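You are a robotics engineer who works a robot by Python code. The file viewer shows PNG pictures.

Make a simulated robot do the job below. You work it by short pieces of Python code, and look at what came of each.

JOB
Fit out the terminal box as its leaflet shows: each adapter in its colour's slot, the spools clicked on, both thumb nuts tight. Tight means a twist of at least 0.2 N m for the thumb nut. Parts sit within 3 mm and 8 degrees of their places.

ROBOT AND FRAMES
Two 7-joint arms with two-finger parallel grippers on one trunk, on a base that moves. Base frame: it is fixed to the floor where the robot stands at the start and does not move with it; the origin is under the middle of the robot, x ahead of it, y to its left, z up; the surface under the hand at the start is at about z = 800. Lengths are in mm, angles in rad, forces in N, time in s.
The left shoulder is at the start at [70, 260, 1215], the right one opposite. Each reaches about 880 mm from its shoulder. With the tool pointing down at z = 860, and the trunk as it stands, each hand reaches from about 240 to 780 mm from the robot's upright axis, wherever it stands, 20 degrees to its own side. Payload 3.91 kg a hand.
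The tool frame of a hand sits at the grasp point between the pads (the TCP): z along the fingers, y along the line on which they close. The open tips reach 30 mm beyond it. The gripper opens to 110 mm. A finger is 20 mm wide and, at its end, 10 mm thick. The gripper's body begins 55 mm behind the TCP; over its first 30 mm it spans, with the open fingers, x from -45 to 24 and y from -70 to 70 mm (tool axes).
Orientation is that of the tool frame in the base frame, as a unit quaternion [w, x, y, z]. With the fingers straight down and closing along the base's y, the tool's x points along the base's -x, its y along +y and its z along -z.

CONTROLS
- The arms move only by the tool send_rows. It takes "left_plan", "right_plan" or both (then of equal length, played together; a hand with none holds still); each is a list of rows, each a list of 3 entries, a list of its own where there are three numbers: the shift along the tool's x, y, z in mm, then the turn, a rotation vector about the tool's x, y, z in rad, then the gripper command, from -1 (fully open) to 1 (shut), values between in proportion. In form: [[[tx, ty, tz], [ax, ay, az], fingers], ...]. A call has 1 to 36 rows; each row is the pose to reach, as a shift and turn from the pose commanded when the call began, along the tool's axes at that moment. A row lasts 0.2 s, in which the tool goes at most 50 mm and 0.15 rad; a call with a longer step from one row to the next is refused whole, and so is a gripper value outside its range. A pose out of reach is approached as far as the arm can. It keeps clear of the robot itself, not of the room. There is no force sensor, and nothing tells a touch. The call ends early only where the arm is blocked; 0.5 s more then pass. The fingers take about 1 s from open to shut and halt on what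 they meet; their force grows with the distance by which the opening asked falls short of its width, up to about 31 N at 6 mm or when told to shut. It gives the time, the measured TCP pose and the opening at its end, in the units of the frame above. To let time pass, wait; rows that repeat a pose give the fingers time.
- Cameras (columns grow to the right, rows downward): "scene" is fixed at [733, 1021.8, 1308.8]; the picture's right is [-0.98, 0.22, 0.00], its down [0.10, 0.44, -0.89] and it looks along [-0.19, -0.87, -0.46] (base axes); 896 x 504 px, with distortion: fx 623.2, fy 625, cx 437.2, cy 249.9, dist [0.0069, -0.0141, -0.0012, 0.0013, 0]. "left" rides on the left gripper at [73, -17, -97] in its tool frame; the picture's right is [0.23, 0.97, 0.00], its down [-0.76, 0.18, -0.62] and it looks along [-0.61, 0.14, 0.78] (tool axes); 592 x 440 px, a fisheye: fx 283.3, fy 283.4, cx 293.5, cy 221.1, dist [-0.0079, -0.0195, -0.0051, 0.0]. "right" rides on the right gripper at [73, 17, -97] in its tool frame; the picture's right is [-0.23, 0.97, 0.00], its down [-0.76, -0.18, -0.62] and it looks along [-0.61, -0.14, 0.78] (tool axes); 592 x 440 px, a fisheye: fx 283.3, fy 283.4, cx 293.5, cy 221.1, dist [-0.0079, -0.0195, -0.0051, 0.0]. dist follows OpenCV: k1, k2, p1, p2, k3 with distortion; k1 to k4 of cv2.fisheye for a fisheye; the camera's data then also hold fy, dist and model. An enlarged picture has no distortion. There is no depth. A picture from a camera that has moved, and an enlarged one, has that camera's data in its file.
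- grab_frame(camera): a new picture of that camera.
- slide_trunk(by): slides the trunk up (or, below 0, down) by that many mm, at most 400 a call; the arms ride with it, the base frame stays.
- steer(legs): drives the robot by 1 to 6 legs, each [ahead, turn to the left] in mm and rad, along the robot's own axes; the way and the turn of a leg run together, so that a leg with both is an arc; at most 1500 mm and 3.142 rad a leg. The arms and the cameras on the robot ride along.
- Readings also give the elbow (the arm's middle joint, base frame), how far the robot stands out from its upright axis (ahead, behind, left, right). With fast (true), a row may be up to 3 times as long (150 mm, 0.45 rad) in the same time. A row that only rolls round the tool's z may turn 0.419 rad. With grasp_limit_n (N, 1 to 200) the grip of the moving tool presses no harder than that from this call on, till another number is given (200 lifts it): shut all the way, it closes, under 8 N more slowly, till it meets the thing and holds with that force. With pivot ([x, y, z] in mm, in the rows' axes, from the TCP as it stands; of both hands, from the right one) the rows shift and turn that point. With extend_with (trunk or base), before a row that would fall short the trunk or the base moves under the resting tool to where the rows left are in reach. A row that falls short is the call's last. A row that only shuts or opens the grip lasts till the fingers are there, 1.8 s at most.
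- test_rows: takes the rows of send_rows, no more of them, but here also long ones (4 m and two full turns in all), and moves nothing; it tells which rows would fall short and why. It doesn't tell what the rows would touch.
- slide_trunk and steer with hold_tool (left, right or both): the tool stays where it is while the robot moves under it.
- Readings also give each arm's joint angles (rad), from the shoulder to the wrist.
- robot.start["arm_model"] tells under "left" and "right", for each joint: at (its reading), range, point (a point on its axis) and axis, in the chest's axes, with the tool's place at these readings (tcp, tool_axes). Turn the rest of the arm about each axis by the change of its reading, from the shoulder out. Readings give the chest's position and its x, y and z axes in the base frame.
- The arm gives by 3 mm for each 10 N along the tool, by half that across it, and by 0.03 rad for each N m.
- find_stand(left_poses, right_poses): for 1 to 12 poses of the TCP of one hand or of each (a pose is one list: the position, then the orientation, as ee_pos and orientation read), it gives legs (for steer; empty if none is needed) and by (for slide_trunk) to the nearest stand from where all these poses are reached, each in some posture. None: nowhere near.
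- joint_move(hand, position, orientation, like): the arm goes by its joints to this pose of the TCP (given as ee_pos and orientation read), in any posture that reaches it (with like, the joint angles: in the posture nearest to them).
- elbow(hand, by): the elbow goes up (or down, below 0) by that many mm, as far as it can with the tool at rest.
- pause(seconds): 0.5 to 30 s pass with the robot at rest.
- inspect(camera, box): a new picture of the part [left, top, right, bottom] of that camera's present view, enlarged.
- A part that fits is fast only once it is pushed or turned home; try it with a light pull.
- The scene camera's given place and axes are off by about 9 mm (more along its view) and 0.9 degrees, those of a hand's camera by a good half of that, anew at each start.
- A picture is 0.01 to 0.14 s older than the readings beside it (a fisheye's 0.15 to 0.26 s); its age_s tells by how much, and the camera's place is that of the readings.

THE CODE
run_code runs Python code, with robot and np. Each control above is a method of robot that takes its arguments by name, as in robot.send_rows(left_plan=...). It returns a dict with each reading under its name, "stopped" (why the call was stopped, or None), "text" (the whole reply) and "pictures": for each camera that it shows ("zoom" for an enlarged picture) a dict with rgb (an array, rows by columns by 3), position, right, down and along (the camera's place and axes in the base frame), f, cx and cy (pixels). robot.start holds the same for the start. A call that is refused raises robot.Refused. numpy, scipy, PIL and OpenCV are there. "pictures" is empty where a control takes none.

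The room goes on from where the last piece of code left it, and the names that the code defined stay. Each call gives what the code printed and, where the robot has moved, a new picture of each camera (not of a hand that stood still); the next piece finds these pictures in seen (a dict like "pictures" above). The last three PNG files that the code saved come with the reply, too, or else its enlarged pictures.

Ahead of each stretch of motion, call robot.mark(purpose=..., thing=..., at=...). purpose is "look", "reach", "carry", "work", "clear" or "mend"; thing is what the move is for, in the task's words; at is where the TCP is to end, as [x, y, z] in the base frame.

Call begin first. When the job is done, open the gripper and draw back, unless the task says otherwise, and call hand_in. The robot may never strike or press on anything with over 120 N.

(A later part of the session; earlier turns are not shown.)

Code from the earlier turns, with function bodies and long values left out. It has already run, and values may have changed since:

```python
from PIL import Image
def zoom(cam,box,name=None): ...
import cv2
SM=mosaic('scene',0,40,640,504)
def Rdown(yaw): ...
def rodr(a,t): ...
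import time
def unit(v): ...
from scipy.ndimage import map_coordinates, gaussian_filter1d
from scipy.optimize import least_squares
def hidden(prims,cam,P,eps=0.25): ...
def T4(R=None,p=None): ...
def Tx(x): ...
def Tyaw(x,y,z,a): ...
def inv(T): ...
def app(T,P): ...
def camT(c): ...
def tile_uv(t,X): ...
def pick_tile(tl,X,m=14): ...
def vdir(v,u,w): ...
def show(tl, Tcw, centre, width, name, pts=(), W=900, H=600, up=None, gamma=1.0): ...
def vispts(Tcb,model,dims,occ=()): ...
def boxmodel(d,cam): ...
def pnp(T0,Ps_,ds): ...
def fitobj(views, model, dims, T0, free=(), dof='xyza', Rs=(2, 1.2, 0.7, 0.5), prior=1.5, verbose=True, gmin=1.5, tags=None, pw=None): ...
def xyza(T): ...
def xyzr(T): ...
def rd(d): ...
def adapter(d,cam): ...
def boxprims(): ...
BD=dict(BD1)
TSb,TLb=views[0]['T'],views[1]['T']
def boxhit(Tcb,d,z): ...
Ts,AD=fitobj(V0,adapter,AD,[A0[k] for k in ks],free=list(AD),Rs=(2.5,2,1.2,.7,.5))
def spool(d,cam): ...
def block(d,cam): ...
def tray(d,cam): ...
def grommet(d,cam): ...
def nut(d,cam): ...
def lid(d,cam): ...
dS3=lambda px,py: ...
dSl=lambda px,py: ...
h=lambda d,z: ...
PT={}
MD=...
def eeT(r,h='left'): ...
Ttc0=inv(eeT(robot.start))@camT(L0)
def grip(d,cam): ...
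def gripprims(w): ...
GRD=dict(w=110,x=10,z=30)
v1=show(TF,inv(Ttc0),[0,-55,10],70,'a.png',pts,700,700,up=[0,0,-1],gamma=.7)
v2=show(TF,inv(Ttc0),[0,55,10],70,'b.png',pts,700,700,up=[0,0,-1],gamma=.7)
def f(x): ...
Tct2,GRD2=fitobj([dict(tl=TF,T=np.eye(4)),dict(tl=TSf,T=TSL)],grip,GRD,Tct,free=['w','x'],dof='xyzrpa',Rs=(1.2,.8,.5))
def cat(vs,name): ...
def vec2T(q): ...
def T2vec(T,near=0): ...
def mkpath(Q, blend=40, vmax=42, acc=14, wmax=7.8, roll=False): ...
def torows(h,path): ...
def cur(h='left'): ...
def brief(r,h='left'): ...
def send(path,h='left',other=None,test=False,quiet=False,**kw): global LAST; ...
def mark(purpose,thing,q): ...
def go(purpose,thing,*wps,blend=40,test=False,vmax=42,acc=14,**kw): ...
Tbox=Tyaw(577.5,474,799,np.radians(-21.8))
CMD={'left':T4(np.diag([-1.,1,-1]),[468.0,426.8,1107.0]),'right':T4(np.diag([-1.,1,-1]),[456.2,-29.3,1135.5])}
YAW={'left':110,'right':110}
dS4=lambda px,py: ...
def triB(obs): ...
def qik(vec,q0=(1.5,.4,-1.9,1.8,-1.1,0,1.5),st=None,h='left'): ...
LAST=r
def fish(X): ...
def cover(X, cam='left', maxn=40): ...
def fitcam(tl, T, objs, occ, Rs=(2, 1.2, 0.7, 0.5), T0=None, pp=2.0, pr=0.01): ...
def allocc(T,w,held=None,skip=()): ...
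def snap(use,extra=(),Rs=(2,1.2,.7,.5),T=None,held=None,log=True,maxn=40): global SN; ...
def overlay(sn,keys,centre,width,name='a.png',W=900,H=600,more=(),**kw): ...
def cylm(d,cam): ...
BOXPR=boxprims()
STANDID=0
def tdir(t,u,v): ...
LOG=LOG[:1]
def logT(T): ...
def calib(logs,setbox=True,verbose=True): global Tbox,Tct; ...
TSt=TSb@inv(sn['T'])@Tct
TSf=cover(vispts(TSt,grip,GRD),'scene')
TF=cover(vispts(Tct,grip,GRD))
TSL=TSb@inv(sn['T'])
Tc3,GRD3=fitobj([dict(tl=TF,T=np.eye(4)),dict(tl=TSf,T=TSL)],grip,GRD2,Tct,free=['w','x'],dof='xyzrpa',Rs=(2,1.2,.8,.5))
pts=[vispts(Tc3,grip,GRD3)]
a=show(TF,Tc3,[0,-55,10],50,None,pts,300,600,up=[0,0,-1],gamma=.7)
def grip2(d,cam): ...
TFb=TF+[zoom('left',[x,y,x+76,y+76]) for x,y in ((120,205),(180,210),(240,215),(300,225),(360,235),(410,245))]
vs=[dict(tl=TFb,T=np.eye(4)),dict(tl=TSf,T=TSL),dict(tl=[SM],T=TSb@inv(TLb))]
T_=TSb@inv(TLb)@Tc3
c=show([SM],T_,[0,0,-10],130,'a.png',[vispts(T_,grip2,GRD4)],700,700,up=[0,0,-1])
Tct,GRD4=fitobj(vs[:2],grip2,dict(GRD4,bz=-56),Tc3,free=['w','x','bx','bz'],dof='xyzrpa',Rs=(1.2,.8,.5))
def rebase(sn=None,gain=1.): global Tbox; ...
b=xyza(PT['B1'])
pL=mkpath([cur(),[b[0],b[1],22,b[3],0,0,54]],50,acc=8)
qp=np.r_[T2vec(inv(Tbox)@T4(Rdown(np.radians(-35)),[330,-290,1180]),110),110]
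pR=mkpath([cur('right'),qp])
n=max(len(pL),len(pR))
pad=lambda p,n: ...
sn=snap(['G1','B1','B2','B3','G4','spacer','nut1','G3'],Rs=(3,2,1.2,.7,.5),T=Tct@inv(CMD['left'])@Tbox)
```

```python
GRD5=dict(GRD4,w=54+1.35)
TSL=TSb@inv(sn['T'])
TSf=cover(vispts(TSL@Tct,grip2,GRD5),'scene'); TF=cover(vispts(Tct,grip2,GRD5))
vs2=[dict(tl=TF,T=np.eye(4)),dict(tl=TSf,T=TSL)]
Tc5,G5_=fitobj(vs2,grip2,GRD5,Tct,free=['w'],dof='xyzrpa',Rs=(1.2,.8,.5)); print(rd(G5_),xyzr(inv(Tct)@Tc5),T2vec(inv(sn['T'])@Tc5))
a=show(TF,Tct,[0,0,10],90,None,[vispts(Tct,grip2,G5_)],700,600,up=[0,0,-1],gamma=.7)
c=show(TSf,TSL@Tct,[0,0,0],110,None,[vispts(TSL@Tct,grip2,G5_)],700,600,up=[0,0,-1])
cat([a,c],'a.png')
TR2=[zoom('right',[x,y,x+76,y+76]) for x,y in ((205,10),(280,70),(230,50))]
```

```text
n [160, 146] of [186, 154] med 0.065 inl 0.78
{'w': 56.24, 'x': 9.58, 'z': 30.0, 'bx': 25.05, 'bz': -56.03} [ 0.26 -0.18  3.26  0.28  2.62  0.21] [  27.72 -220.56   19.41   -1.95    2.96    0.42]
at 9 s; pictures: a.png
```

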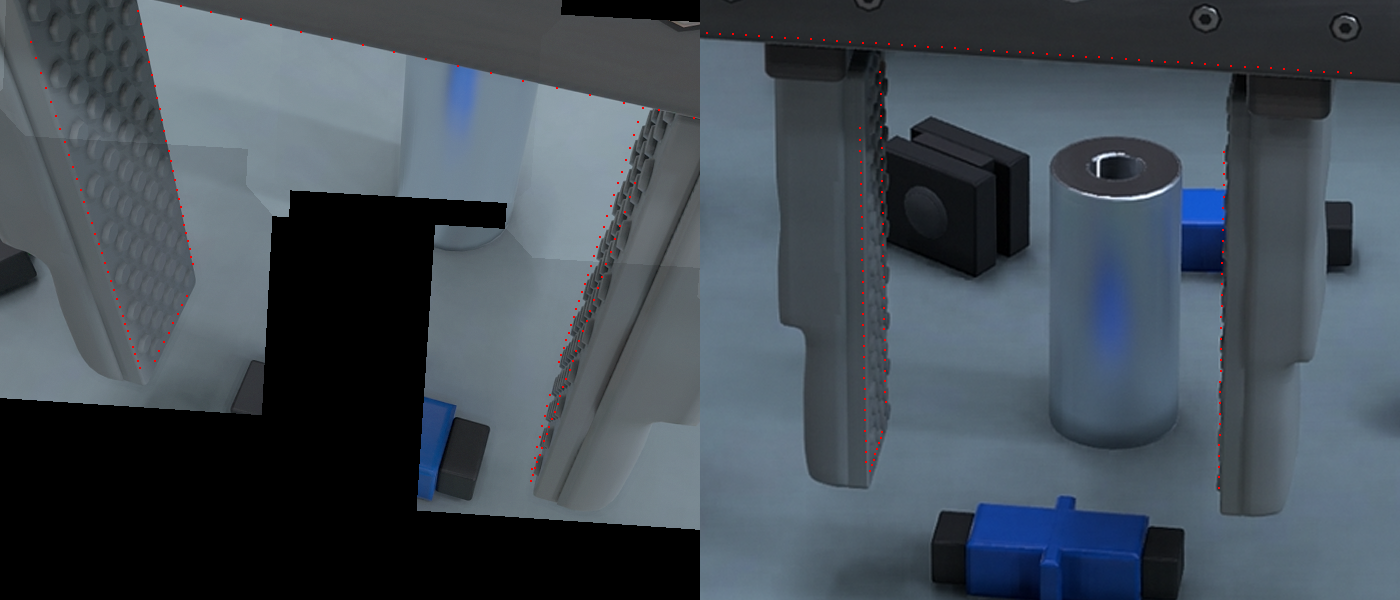

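```python
obs=[(np.eye(4),110,(1,-1),vdir(v1,394,565),150),(np.eye(4),110,(-1,-1),vdir(v1,316,432),150),(np.eye(4),110,(1,1),vdir(v2,243,533),150),(np.eye(4),110,(-1,1),vdir(v2,369,436),150),
(np.eye(4),54,(1,1),vdir(a,146,384),150),(np.eye(4),54,(-1,1),vdir(a,195,282),150),(np.eye(4),54,(1,-1),vdir(a,535,495),150),
(TSL,54,(1,1),vdir(c,169,488),800),(TSL,54,(-1,1),vdir(c,189,420),400),(TSL,54,(1,-1),vdir(c,521,514),800)]
def f(x):
    T=Tct@T4(p=[0,0,30])@Tx(x[:6])@T4(p=[0,0,-30])
    r=[np.cross(unit(app(A@T,[s[0]*(9.7+x[7]),s[1]*(w+1.3+x[6])/2,30])),d)*D/.2 for A,w,s,d,D in obs]
    return np.concatenate(r+[x[3:6]/.005,x[6:]/.7])
s=least_squares(f,np.zeros(8),x_scale=[1,1,1,.01,.01,.01,1,1]); print(s.x[:3],np.degrees(s.x[3:6]),s.x[6:]); print(np.linalg.norm(s.fun[:30].reshape(-1,3),axis=1)*.2, np.sqrt(np.diag(np.linalg.inv(s.jac.T@s.jac)))[:3])
Tc6=Tct@T4(p=[0,0,30])@Tx(s.x[:6])@T4(p=[0,0,-30]); print(inv(Tc6)[:3,3],T2vec(inv(sn['T'])@Tc6))
```

```text
[-0.4  -0.3   1.31] [-0.22 -0.04 -0.44] [ 1.25 -0.09]
[0.27 0.34 0.2  0.2  0.26 0.4  0.75 0.14 0.52 0.14] [0.17 0.09 0.23]
[ 70.73 -21.26 -99.4 ] [  27.69 -222.61   21.32   -1.29    0.3    -0.09]
at 9 s; pictures: none, as the robot has not moved
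```

```python
Tct=Tc6; FING=[Tct.copy()]
lib8=r'''
def grasp(thing,q,pre=(),vmax=14,**kw):
    p=mkpath([cur()]+list(pre)+[list(q)],20,vmax,8);last=p[-1].copy();last[6]=0
    mark('reach',thing,p[-1]);return send(np.r_[p,[p[-1]],[last]],**kw)
def setw(w,**kw):
    q=cur();q[6]=w;return send([q],**kw)
def Tvec(x,y,z,a): return Tyaw(x,y,z,np.radians(a))
'''
open('lib.py','a').write(lib8); exec(lib8)
rebase(); print(cur())
b=xyza(PT['B1'])
r=grasp('blue adapter',[b[0],b[1],2,b[3],0,0,54])
T_B1=PT.pop('B1')
sn=snap(['G1','B2','G4','spacer','G3','G2','split','sp1'],T=Tct@inv(CMD['left'])@Tbox,held=(inv(CMD['left'])@Tbox@T_B1,adapter,AD))
vh=[dict(tl=sn['tl'],T=sn['T'],occ=[(Tct,gripprims(sn['w']+2))])]
Tn,_=fitobj(vh,adapter,AD,T_B1,dof='xya'); print(xyza(Tn),xyza(T_B1))
Tn2,_=fitobj(vh,adapter,AD,Tn,dof='xyzrpa'); print(xyzr(Tn2))
overlay(sn,[],b[:3]+[0,0,5],70,'a.png',800,500,more=[vispts(sn['T']@Tn,adapter,AD,vh[0]['occ'])])
```

```text
[  27.69 -222.61   21.32   -1.29    0.      0.     54.  ]
t 11.2 stop None | read [  28.27 -223.72    0.59   -1.55    0.1    -0.06] w 38.9 | read-cmd [ 1.39 -0.3  -1.41  0.22  0.1  -0.06] | q [ 1.61  0.53 -2.09  1.68 -1.07 -0.02  0.73] chest z 1215.7
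snap 14 tiles n 967/1064 med 0.069 inl 0.84 | seen [  26.82 -223.08    2.11   -1.76    0.45   -0.07] | seen-cmd [-0.06  0.34  0.11  0.    0.45 -0.07]
n [156] of [156] med 0.055 inl 0.95
[  26.73 -223.45   -0.08   -1.61] [  26.88 -223.42   -0.08   -1.77]
n [156] of [156] med 0.054 inl 0.95
[  26.98 -223.63   -0.51    0.89   -1.41   -0.82]
at 11 s; pictures: scene, left, a.png
```

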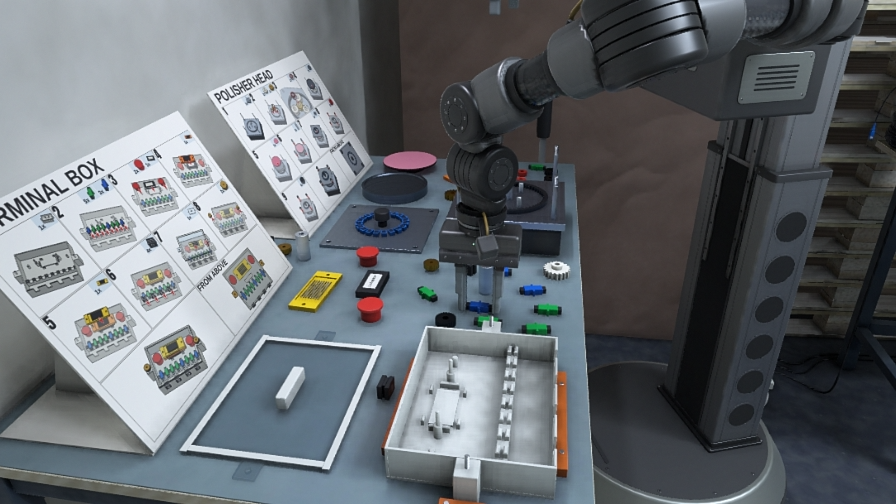

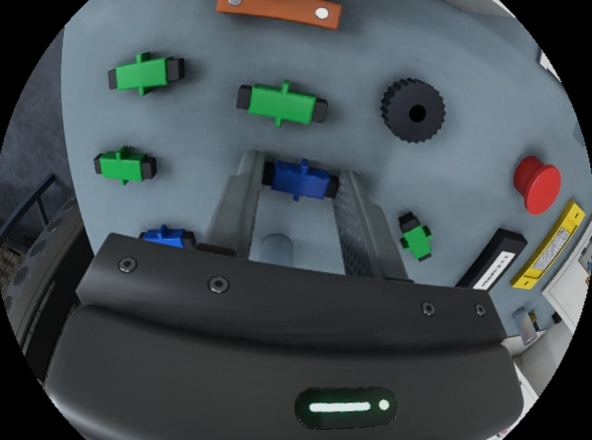

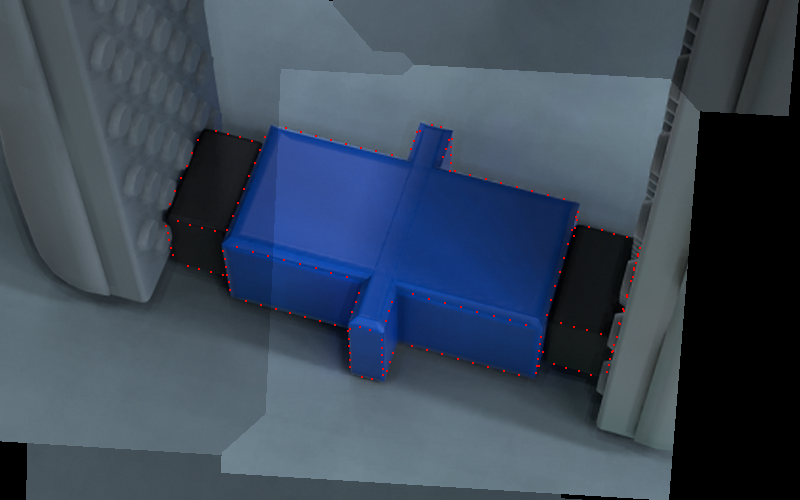

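```python
lib9=r'''
def toolfor(Tobj,w=0):
    # tool vector that puts the held part at Tobj (yaw only; the tool's present commanded tilt is kept)
    q=cur();Tc=inv(Tbox)@CMD['left'];To=Tc@HELD[0];a=xyza(Tobj)[3]-xyza(To)[3];a=(a+180)%360-180
    q[3]+=a;To=vec2T(q)@HELD[0];q[:3]+=Tobj[:3,3]-To[:3,3];q[6]=w;return q
def up(q,z=None,dz=0,cap=None,w=None):
    q=list(q[:7]);q[2]=(q[2] if z is None else z)+dz
    if w is not None: q[6]=w
    return q+([cap] if cap else [])
def heldfit(sn,dof='xyzrpa',scene=True,Rs=(1.5,1,.7,.5),**kw):
    T0=inv(sn['T'])@Tct@HELD[0];vs=[dict(tl=sn['tl'],T=sn['T'],occ=[(Tct,gripprims(sn['w']+1.5)),(sn['T'],BOXPR)])]
    if scene:
        oc=[(TSb@inv(sn['T'])@Tct,gripprims(sn['w']+1.5)),(TSb,BOXPR)];sn['stl']=cover(vispts(TSb@T0,HELD[1],HELD[2]),'scene');vs.append(dict(tl=sn['stl'],T=TSb,occ=oc))
    T,_=fitobj(vs,HELD[1],HELD[2],T0,dof=dof,Rs=Rs,**kw);sn['Th']=T;sn['vs']=vs
    print('held at',xyzr(T),'expected',xyzr(T0));return T
def heldshow(sn,width=70,name='a.png',W=700,H=500,keys=('box',),gamma=.8,dz=0):
    T=sn['Th'];out=[]
    for v in sn['vs']:
        pts=[vispts(v['T']@T,HELD[1],HELD[2],v['occ'][:1])]+[vispts(v['T'],boxmodel,BD,v['occ'][:1]+[(v['T']@T,HELD[1](HELD[2],np.array([0,0,500.])).prims)]) for k in keys]
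        out.append(show(v['tl'],v['T'],T[:3,3]+[0,0,dz],width,None,pts,W,H,gamma=gamma))
    cat(out,name)
def slot(k): return Tvec(-30,87.5-25*(k-1),17.45,0)
'''
open('lib.py','a').write(lib9); exec(lib9)
HELD=[inv(inv(sn['T'])@Tct)@Tn,adapter,AD]
q=toolfor(slot(8)); print(q)
r=go('carry','blue adapter',up(cur(),78),up(q,78),up(q,dz=12),blend=35)
sn=snap(['box'],T=Tct@inv(CMD['left'])@Tbox,held=HELD,Rs=(3,2,1.2,.7,.5))
Th=heldfit(sn); heldshow(sn)
```

```text
[-29.91 -87.11  19.64  -0.15   0.     0.     0.  ]
t 13.7 stop None | read [-29.95 -87.1   31.69  -0.22  -0.22  -0.12] w 38.9 | read-cmd [-0.04  0.01  0.05 -0.06 -0.22 -0.12] | q [ 1.73  0.82 -2.19  1.65 -1.06  0.07  0.43] chest z 1212.8
snap 22 tiles n 890/1468 med 0.050 inl 0.96 | seen [-31.17 -86.23  32.03  -0.49   0.03   0.11] | seen-cmd [-1.26  0.88  0.39 -0.34  0.03  0.11]
n [146, 158] of [147, 159] med 0.072 inl 0.91
held at [-31.02 -86.86  29.44  -0.3   -0.43   0.21] expected [-31.26 -86.62  29.84  -0.41   0.19  -0.34]
at 14 s; pictures: scene, left, a.png
```

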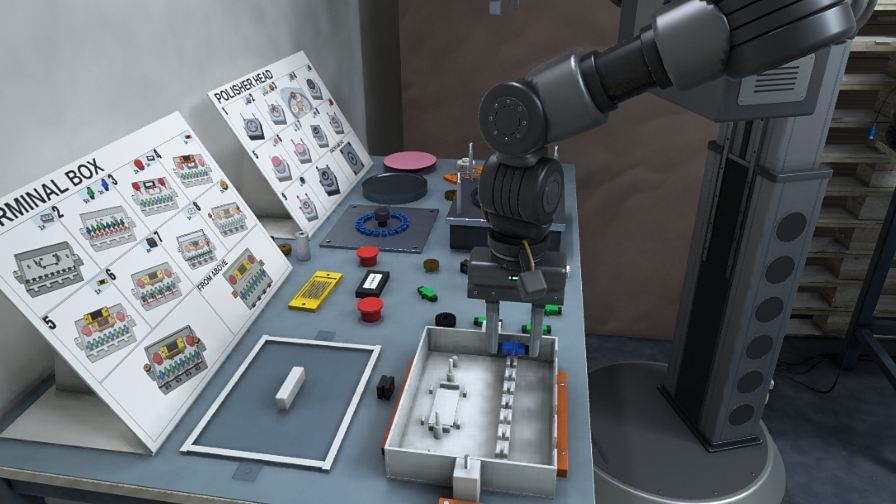

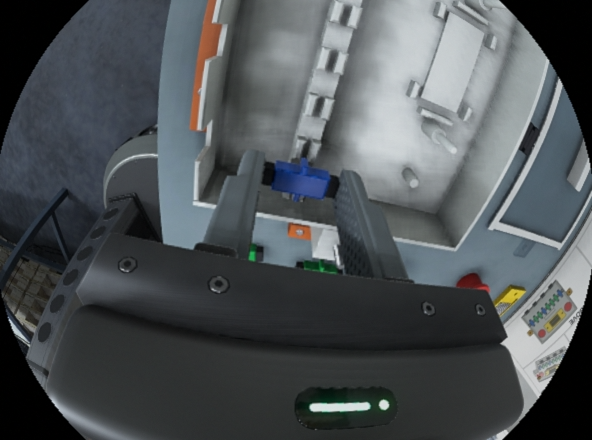

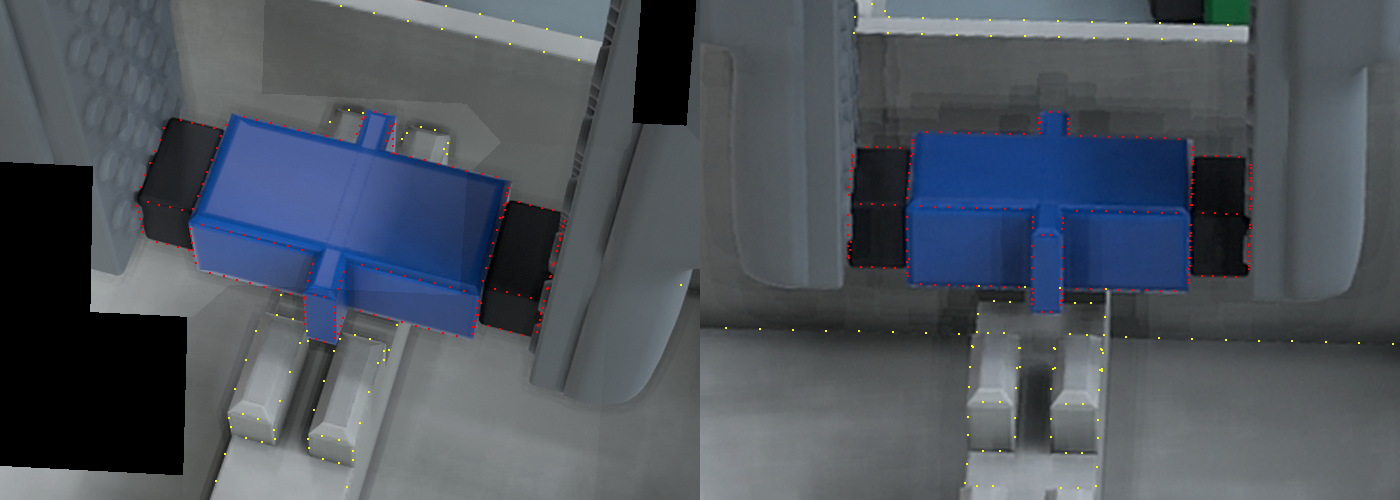

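```python
lib10=r'''
def corrected(Th,Tgoal,yaw=True,at=(0,0,0)):
    # commanded vector that takes the held part from its seen pose Th to Tgoal
    q=cur();a=((xyza(Tgoal)[3]-xyza(Th)[3]+180)%360-180) if yaw else 0.
    tip=SN['vec'][:3];p=app(Th,at);p2=tip+rodr([0,0,1],np.radians(a))@(p-tip)
    q[3]+=a;q[:3]+=app(Tgoal,at)-p2;return q
'''
open('lib.py','a').write(lib10); exec(lib10)
Tm=Th.copy(); Te=inv(sn['T'])@Tct@HELD[0]; Tm[:3,3]=(Th[:3,3]*.6+Te[:3,3]*.4)
q=corrected(Tm,slot(8),yaw=False); print(q)
r=go('carry','blue adapter',up(q,dz=9.5),up(q,dz=-2,cap=4),blend=1.5,acc=4)
sn=snap(['box'],T=Tct@inv(CMD['left'])@Tbox,held=HELD,Rs=(3,2,1.2,.7,.5))
Th=heldfit(sn); heldshow(sn)
```

```text
[-28.8  -87.84  19.49  -0.15   0.     0.     0.  ]
t 14.9 stop None | read [-28.93 -87.33  24.79  -0.15   0.03  -0.16] w 38.9 | read-cmd [-0.13  0.51  7.3   0.    0.03 -0.16] | q [ 1.71  0.81 -2.19  1.63 -1.05  0.07  0.43] chest z 1212.6
snap 23 tiles n 512/1472 med 0.084 inl 0.77 | seen [-28.73 -87.9   21.2   -0.35   0.31   2.94] | seen-cmd [ 0.06 -0.05  3.71 -0.19  0.31  2.94]
n [148, 92] of [151, 171] med 0.115 inl 0.74
held at [-29.14 -87.41  20.7   -0.6   -0.47   2.06] expected [-28.93 -88.28  19.01  -0.13   3.01  -0.17]
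at 15 s; pictures: scene, left, a.png
```

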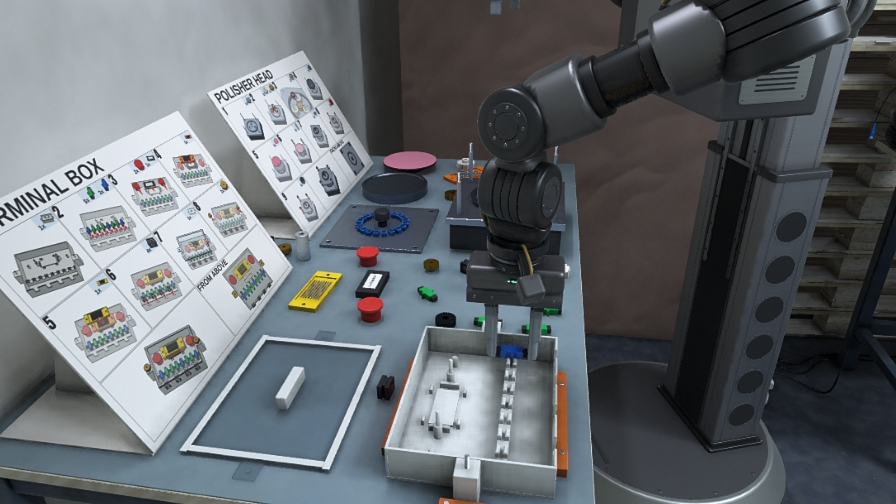

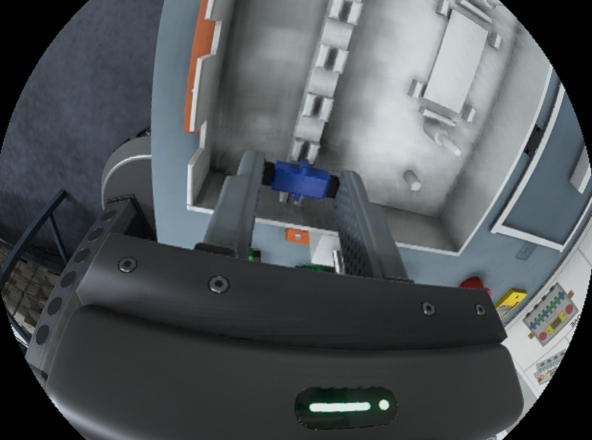

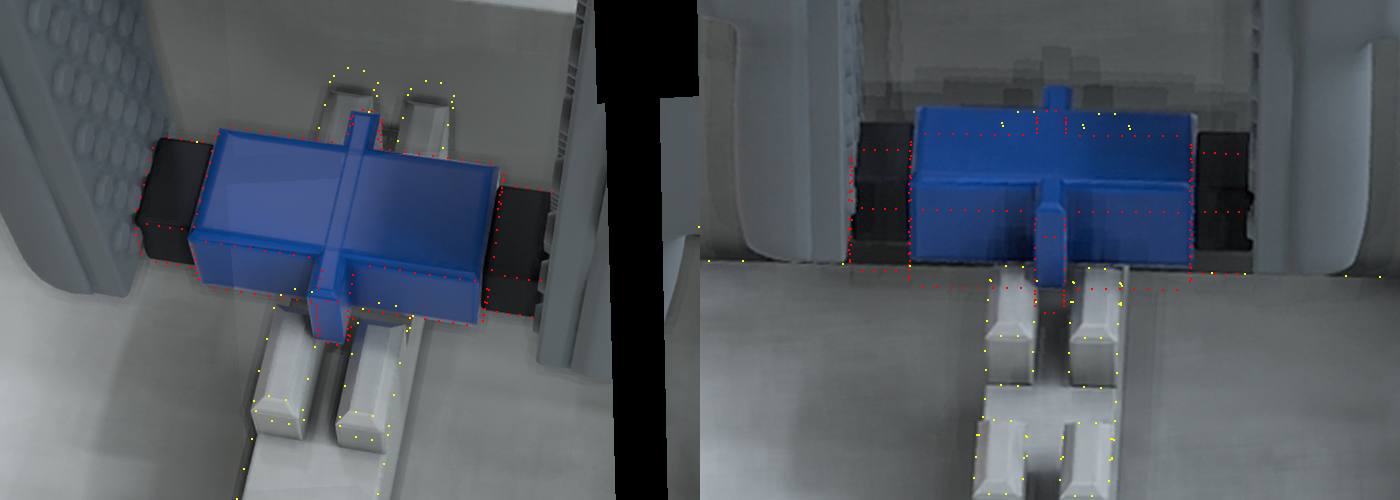

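```python
LOG.pop()
def Tread(): 
    # box->camera from commanded pose, with the reading's position
    T=CMD['left'].copy();T[:3,3]=eeT(LAST)[:3,3];return Tct@inv(T)@Tbox
sn=snap(['box'],T=Tread()@Tyaw(1,-.7,0,0),held=HELD,Rs=(2,1.2,.7,.5),log=False)
Th=heldfit(sn); heldshow(sn,45)
```

```text
snap 23 tiles n 882/1468 med 0.048 inl 0.97 | seen [-29.48 -87.55  25.67  -0.4    0.25  -0.06] | seen-cmd [-0.68  0.3   8.18 -0.25  0.25 -0.06]
n [142, 146] of [142, 148] med 0.072 inl 0.96
held at [-29.43 -88.    23.32   0.43  -0.46   0.18] expected [-29.56 -87.93  23.48  -0.2    0.01  -0.25]
at 15 s; pictures: a.png
```

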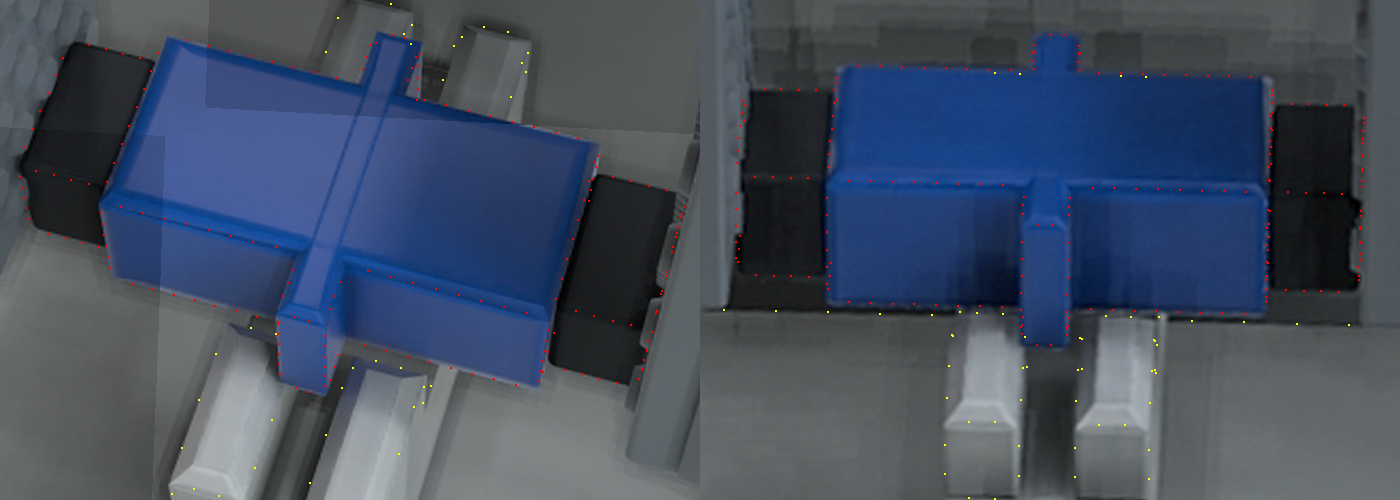

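```python
q=cur(); q[0]-=.55; q[1]+=.45; q[2]=25.8
mark('mend','blue adapter',up(q,19.5))
r=send([up(cur(),23),q,q])
sn=snap(['box'],T=Tread()@Tyaw(1,-.5,-.5,0),held=HELD,Rs=(2,1.2,.7,.5),log=False)
Th=heldfit(sn)
```

```text
t 15.7 stop None | read [-31.07 -88.07  25.99  -0.31  -0.22  -0.13] w 38.9 | read-cmd [-1.72 -0.68  0.19 -0.16 -0.22 -0.13] | q [ 1.72  0.82 -2.18  1.64 -1.06  0.07  0.43] chest z 1211.4
snap 22 tiles n 555/1456 med 0.100 inl 0.81 | seen [-31.42 -87.9   24.87   0.33  -0.44  -1.12] | seen-cmd [-2.07 -0.5  -0.93  0.48 -0.44 -1.12]
n [151, 84] of [151, 166] med 0.072 inl 0.82
held at [-32.   -87.53  24.53  -1.91  -0.16  -0.1 ] expected [-31.46 -88.3   22.69  -0.89  -1.06   0.48]
at 16 s; pictures: scene, 340_zoom.png, 341_zoom.png, 342_zoom.png
```

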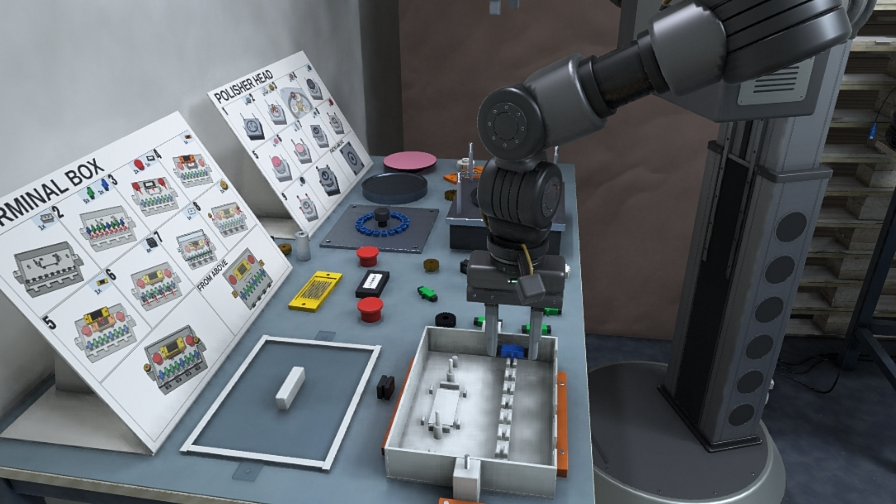

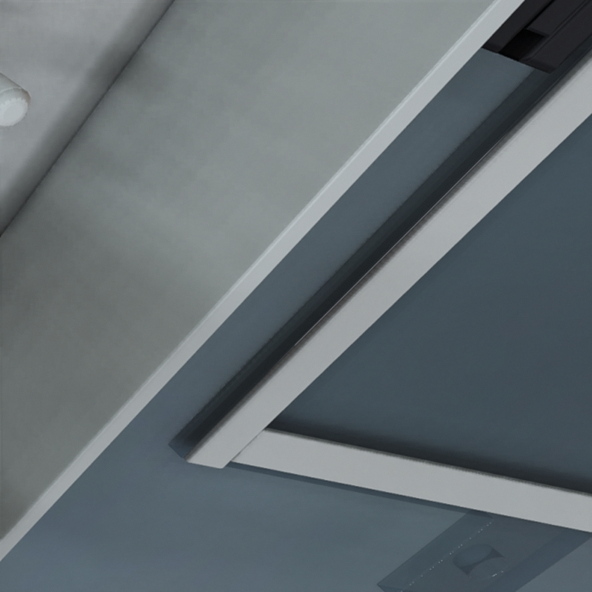

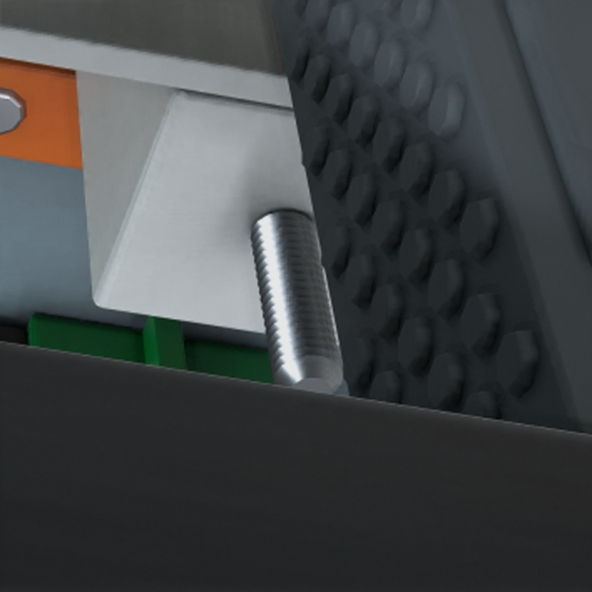

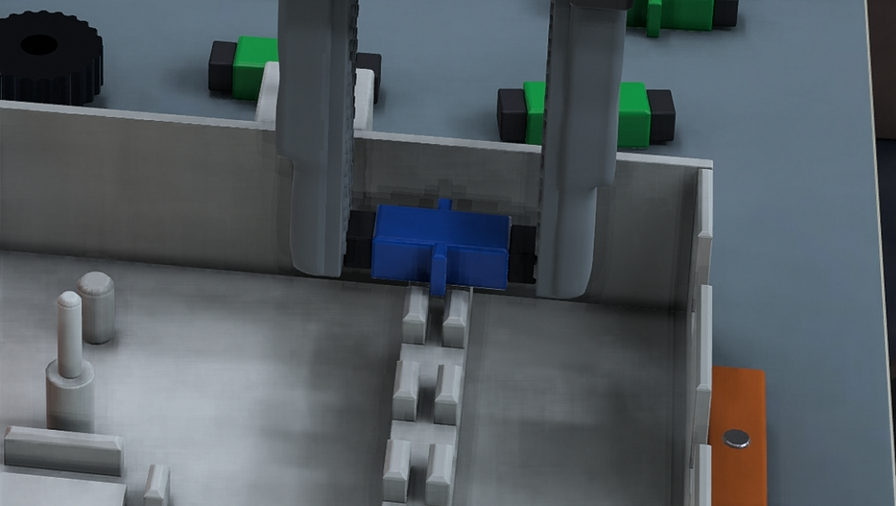

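```python
lib11=r'''
def coarse(sets,rng=(4,4,4),step=.35):
    # sets: list of (tiles, X cam, Tn cam, R: shift frame->cam). returns best shift
    Gs=[];Js=[];Rm=float(np.linalg.norm(rng));s_=np.arange(-Rm-.5,Rm+.55,.1)
    for tl,X,Tn,R in sets:
        ti=pick_tile(tl,X)
        for i in np.unique(ti[ti>=0]):
            t=tl[i];x=X[ti==i];tn=Tn[ti==i]
            if 'g' not in t: t['g']=np.sqrt(t['rgb'].astype(np.float32)+4)*16
            n3=np.cross(unit(x),tn);ok=np.linalg.norm(n3,axis=1)>.25;x,tn,n3=x[ok],tn[ok],unit(n3[ok])
            if not len(x): continue
            pts=x[:,None,None,:]+s_[None,:,None,None]*n3[:,None,None,:]+np.linspace(-.4,.4,3)[None,None,:,None]*tn[:,None,None,:]
            pp=tile_uv(t,pts).reshape(len(x),-1,2).astype(np.float32)
            prof=cv2.remap(t['g'],pp[...,0],pp[...,1],cv2.INTER_LINEAR,borderMode=cv2.BORDER_REPLICATE).reshape(len(x),len(s_),3,3).mean(2)
            g=np.sqrt(np.sqrt((gaussian_filter1d(prof,1.5,axis=1,order=1)**2).mean(2)));g=gaussian_filter1d(g,1.5,axis=1);g-=g.mean(1,keepdims=True)
            Gs.append(g);Js.append(n3@R)
    Gm=np.concatenate(Gs).astype(np.float32);J=np.concatenate(Js).astype(np.float32)
    if len(J)>700: k=np.linspace(0,len(J)-1,700).astype(int);Gm=Gm[k];J=J[k]
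    ax=[np.arange(-int(r/step),int(r/step)+1)*step for r in rng];Cs=np.stack(np.meshgrid(*ax,indexing='ij'),-1).reshape(-1,3).astype(np.float32)
    idx=np.clip(np.rint((Cs@J.T-s_[0])/.1).astype(np.int32),0,len(s_)-1);sc=Gm[np.arange(len(J))[None],idx].mean(1)
    b=sc.argmax();coarse.score=float(sc[b]);return Cs[b].astype(float)
def visXT(Tcb,model,dims,occ=()):
    cam=inv(Tcb)[:3,3];g=model(dims,cam);P,Tn=g.out();vis=~hidden(g.prims,cam,P);X=app(Tcb,P)
    for Tco,pr in occ:
        Ti=inv(Tco);vis&=~hidden(pr,Ti[:3,3],app(Ti,X))
    return X[vis],Tn[vis]@Tcb[:3,:3].T
def snap(use,extra=(),Rs=(1.2,.8,.5),T=None,held=None,log=True,maxn=40,rng=(4,4,4),zread=False):
    global SN
    r=LAST;w=r['left_width']+1.5;Tc=CMD['left'].copy()
    if zread: Tc[2,3]=eeT(r)[2,3]
    T0=Tct@inv(Tc)@Tbox if T is None else T
    objs=[(np.eye(4),boxmodel,BD) if k=='box' else (PT[k],*MD[k]) for k in use]
    oc=allocc(T0,w,held);XT=[visXT(T0@To,m,d,oc) for To,m,d in objs];X=[x[0] for x in XT]+[app(T0,np.reshape(e,(-1,3))) for e in extra]
    if held is not None: X.append(vispts(Tct@held[0],held[1],held[2]))
    tl=cover(np.concatenate(X),maxn=maxn);T=T0
    if use:
        sh=coarse([(tl,np.concatenate([x[0] for x in XT]),np.concatenate([x[1] for x in XT]),T0[:3,:3])],rng)
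        T=fitcam(tl,T0@T4(p=sh),objs,lambda T:allocc(T,w,held),Rs)
    SN=dict(tl=tl,T=T,r={k:v for k,v in r.items() if k!='pictures'},cmd=CMD['left'].copy(),given=camT(tl[0]),use=list(use),w=w-1.5,held=held,occ=allocc(T,w,held),stand=STANDID)
    SN['vec']=T2vec(inv(T)@Tct,YAW['left'])
    if use:
        print('snap',len(tl),'tiles sc %.2f'%coarse.score,fitcam.info,'| seen',SN['vec'],'| seen-cmd',SN['vec']-cur()[:6])
        if log: LOG.append({k:v for k,v in SN.items() if k not in ('tl','occ')})
    return SN
def dot(): Image.new('RGB',(8,8)).save('z.png')
'''
open('lib.py','a').write(lib11); exec(lib11)
t0=time.time()
sn=snap(['box'],held=HELD); print(time.time()-t0)
Th=heldfit(sn); heldshow(sn,45)
```

```text
snap 23 tiles sc 0.86 n 922/1466 med 0.051 inl 0.97 | seen [-29.84 -87.42  25.57  -0.49   0.11   0.07] | seen-cmd [-0.49 -0.03 -0.23 -0.33  0.11  0.07]
32.7400279045105
n [147, 153] of [147, 153] med 0.067 inl 0.86
held at [-29.97 -87.38  24.55  -1.26  -0.54   0.1 ] expected [-29.93 -87.81  23.38  -0.34   0.14  -0.33]
at 16 s; pictures: a.png
```

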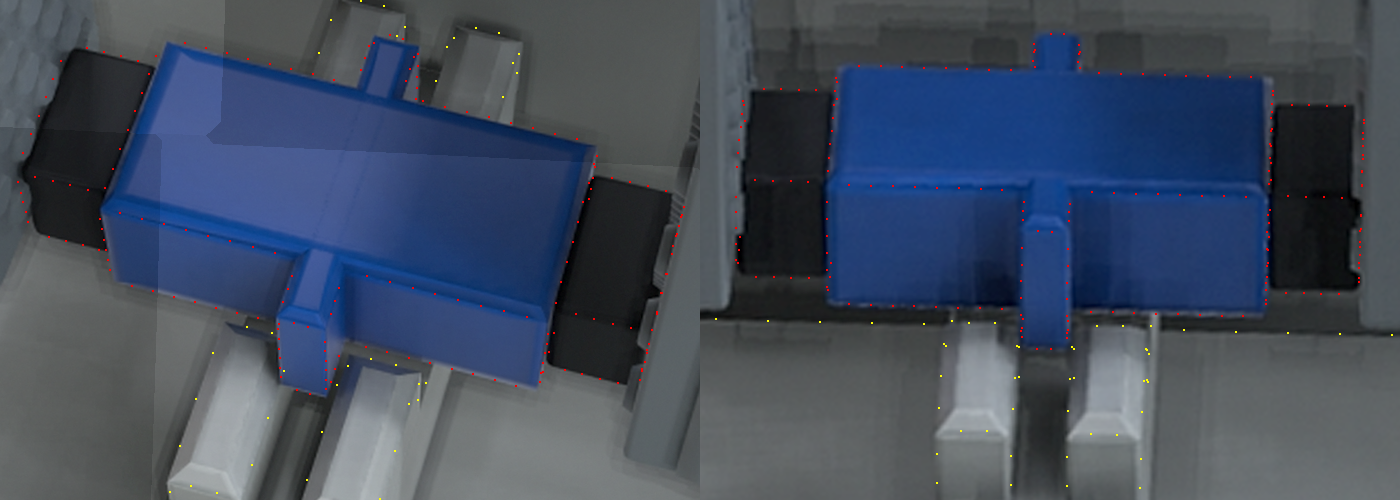

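```python
Te=inv(sn['T'])@Tct@HELD[0]
for v in sn['vs']:
    T,_=fitobj([v],adapter,AD,Te,dof='xya',Rs=(1.2,.8,.5)); print(xyzr(T))
    T,_=fitobj([v],adapter,AD,Te,dof='xyz',Rs=(1.2,.8,.5)); print(xyzr(T))
def scenebox(Rs=(.8,.5),dof='xyzrpa'):
    tl=[zoom('scene',[x,y,x+149,y+84]) for x in (370,440) for y in (310,365,420)]
    oc=[(TSb@inv(SN['T'])@Tct,gripprims(SN['w']+1.5))]+[(TSb@To,MD[k][0](MD[k][1],np.array([0,0,500.])).prims) for k,To in PT.items()]
    T,_=fitobj([dict(tl=tl,T=TSb,occ=oc)],boxmodel,BD,np.eye(4),dof=dof,Rs=Rs); print('box moved by',xyzr(T)); return T,tl
scenebox(); dot()
```

```text
n [134] of [134] med 0.056 inl 0.94
[-29.89 -87.86  23.38  -0.34   0.14  -0.31]
n [134] of [134] med 0.059 inl 0.93
[-29.89 -87.88  23.36  -0.34   0.14  -0.33]
n [145] of [146] med 0.083 inl 0.90
[-29.98 -89.12  23.39  -0.34   0.14   0.03]
n [151] of [152] med 0.085 inl 0.88
[-30.06 -87.67  24.42  -0.34   0.14  -0.33]
n [1389] of [1459] med 0.042 inl 0.95
box moved by [ 0.02 -0.06 -0.01 -0.02 -0.01  0.  ]
at 16 s; pictures: z.png
```

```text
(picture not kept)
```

```python
q=cur(); q[1]+=.25
mark('carry','blue adapter',up(q,18.5))
r=send([up(q,25),up(q,23.5),up(q,21.5),up(q,19.5),up(q,18.3),up(q,18)])
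sn=snap(['box'],held=HELD,zread=True)
Th=heldfit(sn,dof='xyz'); heldshow(sn,45)
```

```text
t 17.0 stop None | read [-28.41 -87.16  19.39  -0.31  -0.06  -0.09] w 38.9 | read-cmd [ 0.94 -0.02  1.39 -0.16 -0.06 -0.09] | q [ 1.7   0.82 -2.18  1.63 -1.05  0.06  0.42] chest z 1211.6
snap 24 tiles sc 0.86 n 869/1454 med 0.048 inl 0.97 | seen [-29.76 -87.14  20.25  -0.53   0.08   0.07] | seen-cmd [-0.41  0.    2.25 -0.37  0.08  0.07]
n [123, 134] of [123, 135] med 0.065 inl 0.93
held at [-29.85 -87.46  18.28  -0.37   0.15  -0.37] expected [-29.85 -87.53  18.06  -0.37   0.15  -0.37]
at 17 s; pictures: scene, left, a.png
```

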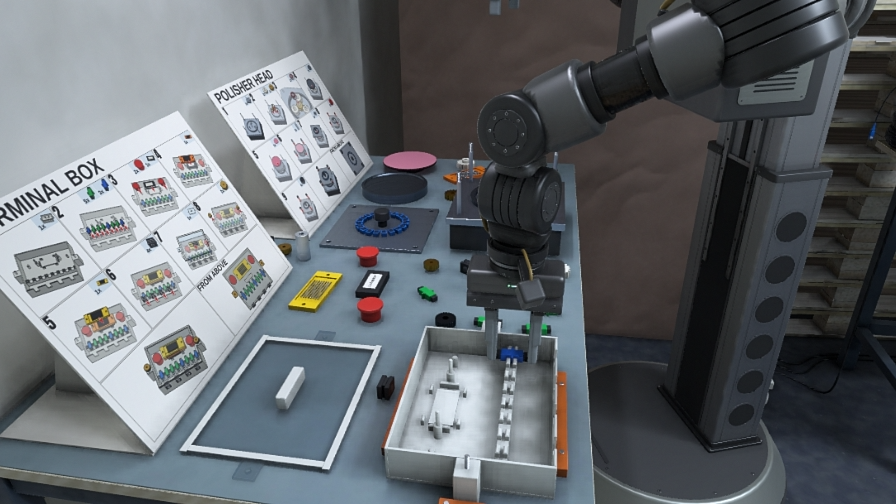

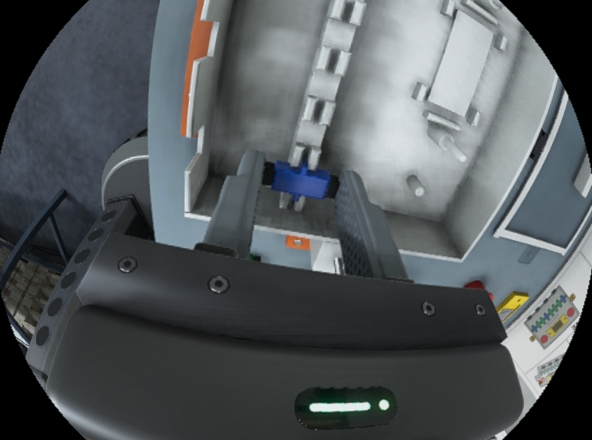

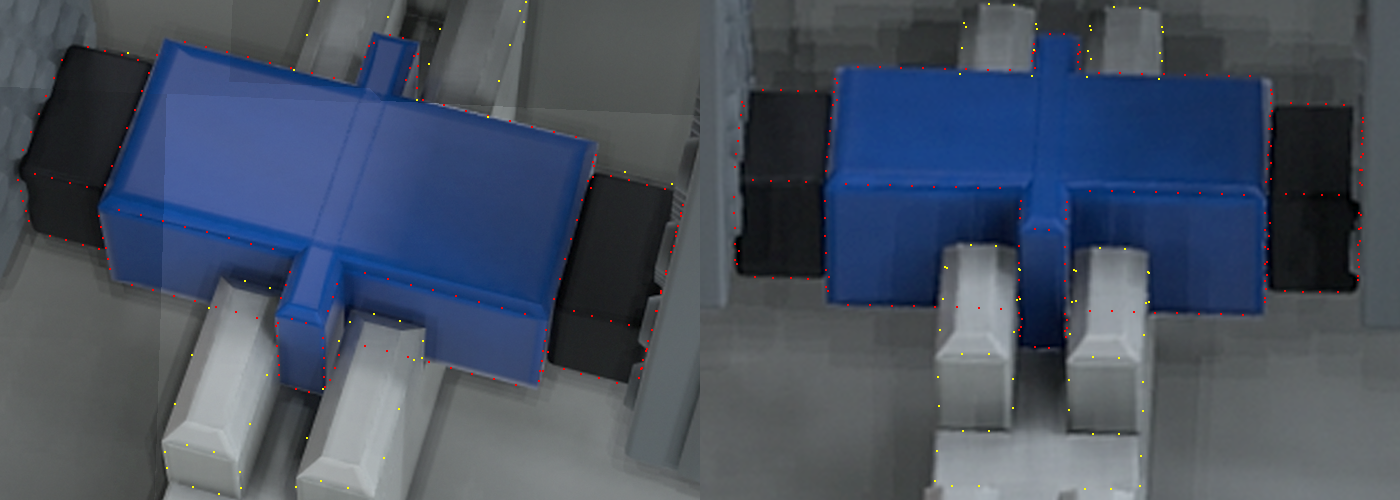

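```python
q=cur()
mark('work','blue adapter',up(q,19.5))
r=send([up(q,16.5),up(q,15),up(q,14.6)])
sn=snap(['box'],held=HELD,zread=True,log=False)
Th=heldfit(sn,dof='xyz'); heldshow(sn,45)
```

```text
t 17.7 stop None | read [-28.37 -87.25  19.29  -0.31  -0.06  -0.09] w 38.9 | read-cmd [ 0.98 -0.11  4.69 -0.16 -0.06 -0.09] | q [ 1.7   0.81 -2.18  1.62 -1.05  0.06  0.42] chest z 1212.5
snap 24 tiles sc 0.83 n 872/1455 med 0.050 inl 0.96 | seen [-29.98 -87.3   20.2   -0.49   0.24   0.02] | seen-cmd [-0.63 -0.16  5.6  -0.34  0.24  0.02]
n [122, 136] of [122, 136] med 0.083 inl 0.89
held at [-29.95 -87.74  18.08  -0.21   0.09  -0.34] expected [-30.07 -87.68  18.01  -0.21   0.09  -0.34]
at 18 s; pictures: scene, a.png
```

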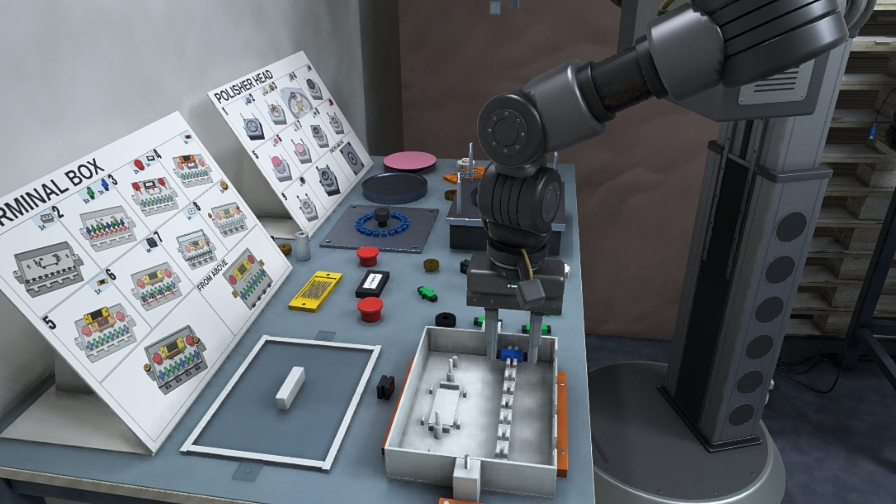

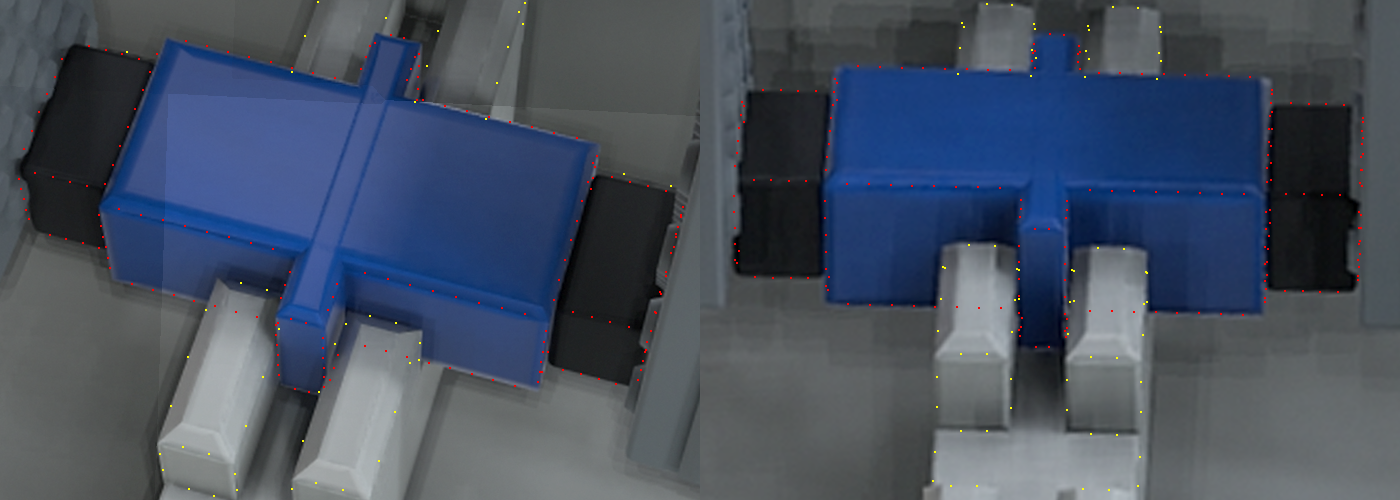

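```python
q=cur()
mark('work','blue adapter',up(q,21.5))
r=send([up(q,18),up(q,20.5),up(q,21.5),up(q,21.7)])
sn=snap(['box'],held=HELD,zread=True,log=False)
Th=heldfit(sn,dof='xyz'); dot()
```

```text
t 18.6 stop None | read [-29.96 -87.16  21.69  -0.31  -0.16  -0.03] w 38.9 | read-cmd [-0.61 -0.02 -0.01 -0.16 -0.16 -0.03] | q [ 1.7   0.82 -2.18  1.63 -1.05  0.07  0.42] chest z 1212.5
snap 23 tiles sc 0.88 n 907/1455 med 0.050 inl 0.97 | seen [-29.76 -87.27  20.36  -0.53   0.05   0.13] | seen-cmd [-0.41 -0.12 -1.34 -0.37  0.05  0.13]
n [120, 140] of [129, 140] med 0.083 inl 0.80
held at [-29.66 -86.33  20.8   -0.4    0.2   -0.37] expected [-29.86 -87.66  18.17  -0.4    0.2   -0.37]
at 19 s; pictures: scene, z.png
```

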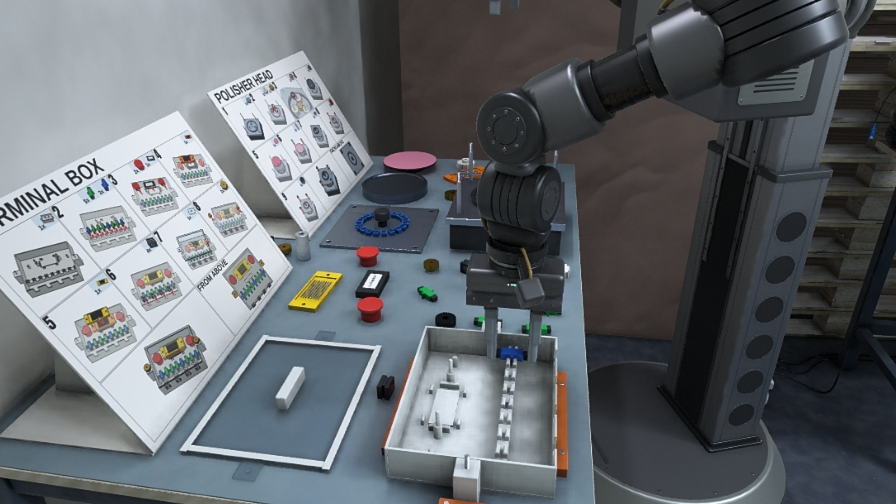

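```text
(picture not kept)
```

```python
T,_=fitobj([sn['vs'][1]],adapter,AD,Tvec(-29.9,-87.6,19.3,-.3),dof='xz',Rs=(1.5,1,.5)); print(xyzr(T), sn['stl'][0]['age_s'], sn['tl'][0]['age_s'])
sn['Th']=T; heldshow(sn,45)
```

```text
n [142] of [142] med 0.065 inl 0.93
[-29.52 -87.6   19.84   0.     0.    -0.3 ] 0.053 0.227
at 19 s; pictures: a.png
```

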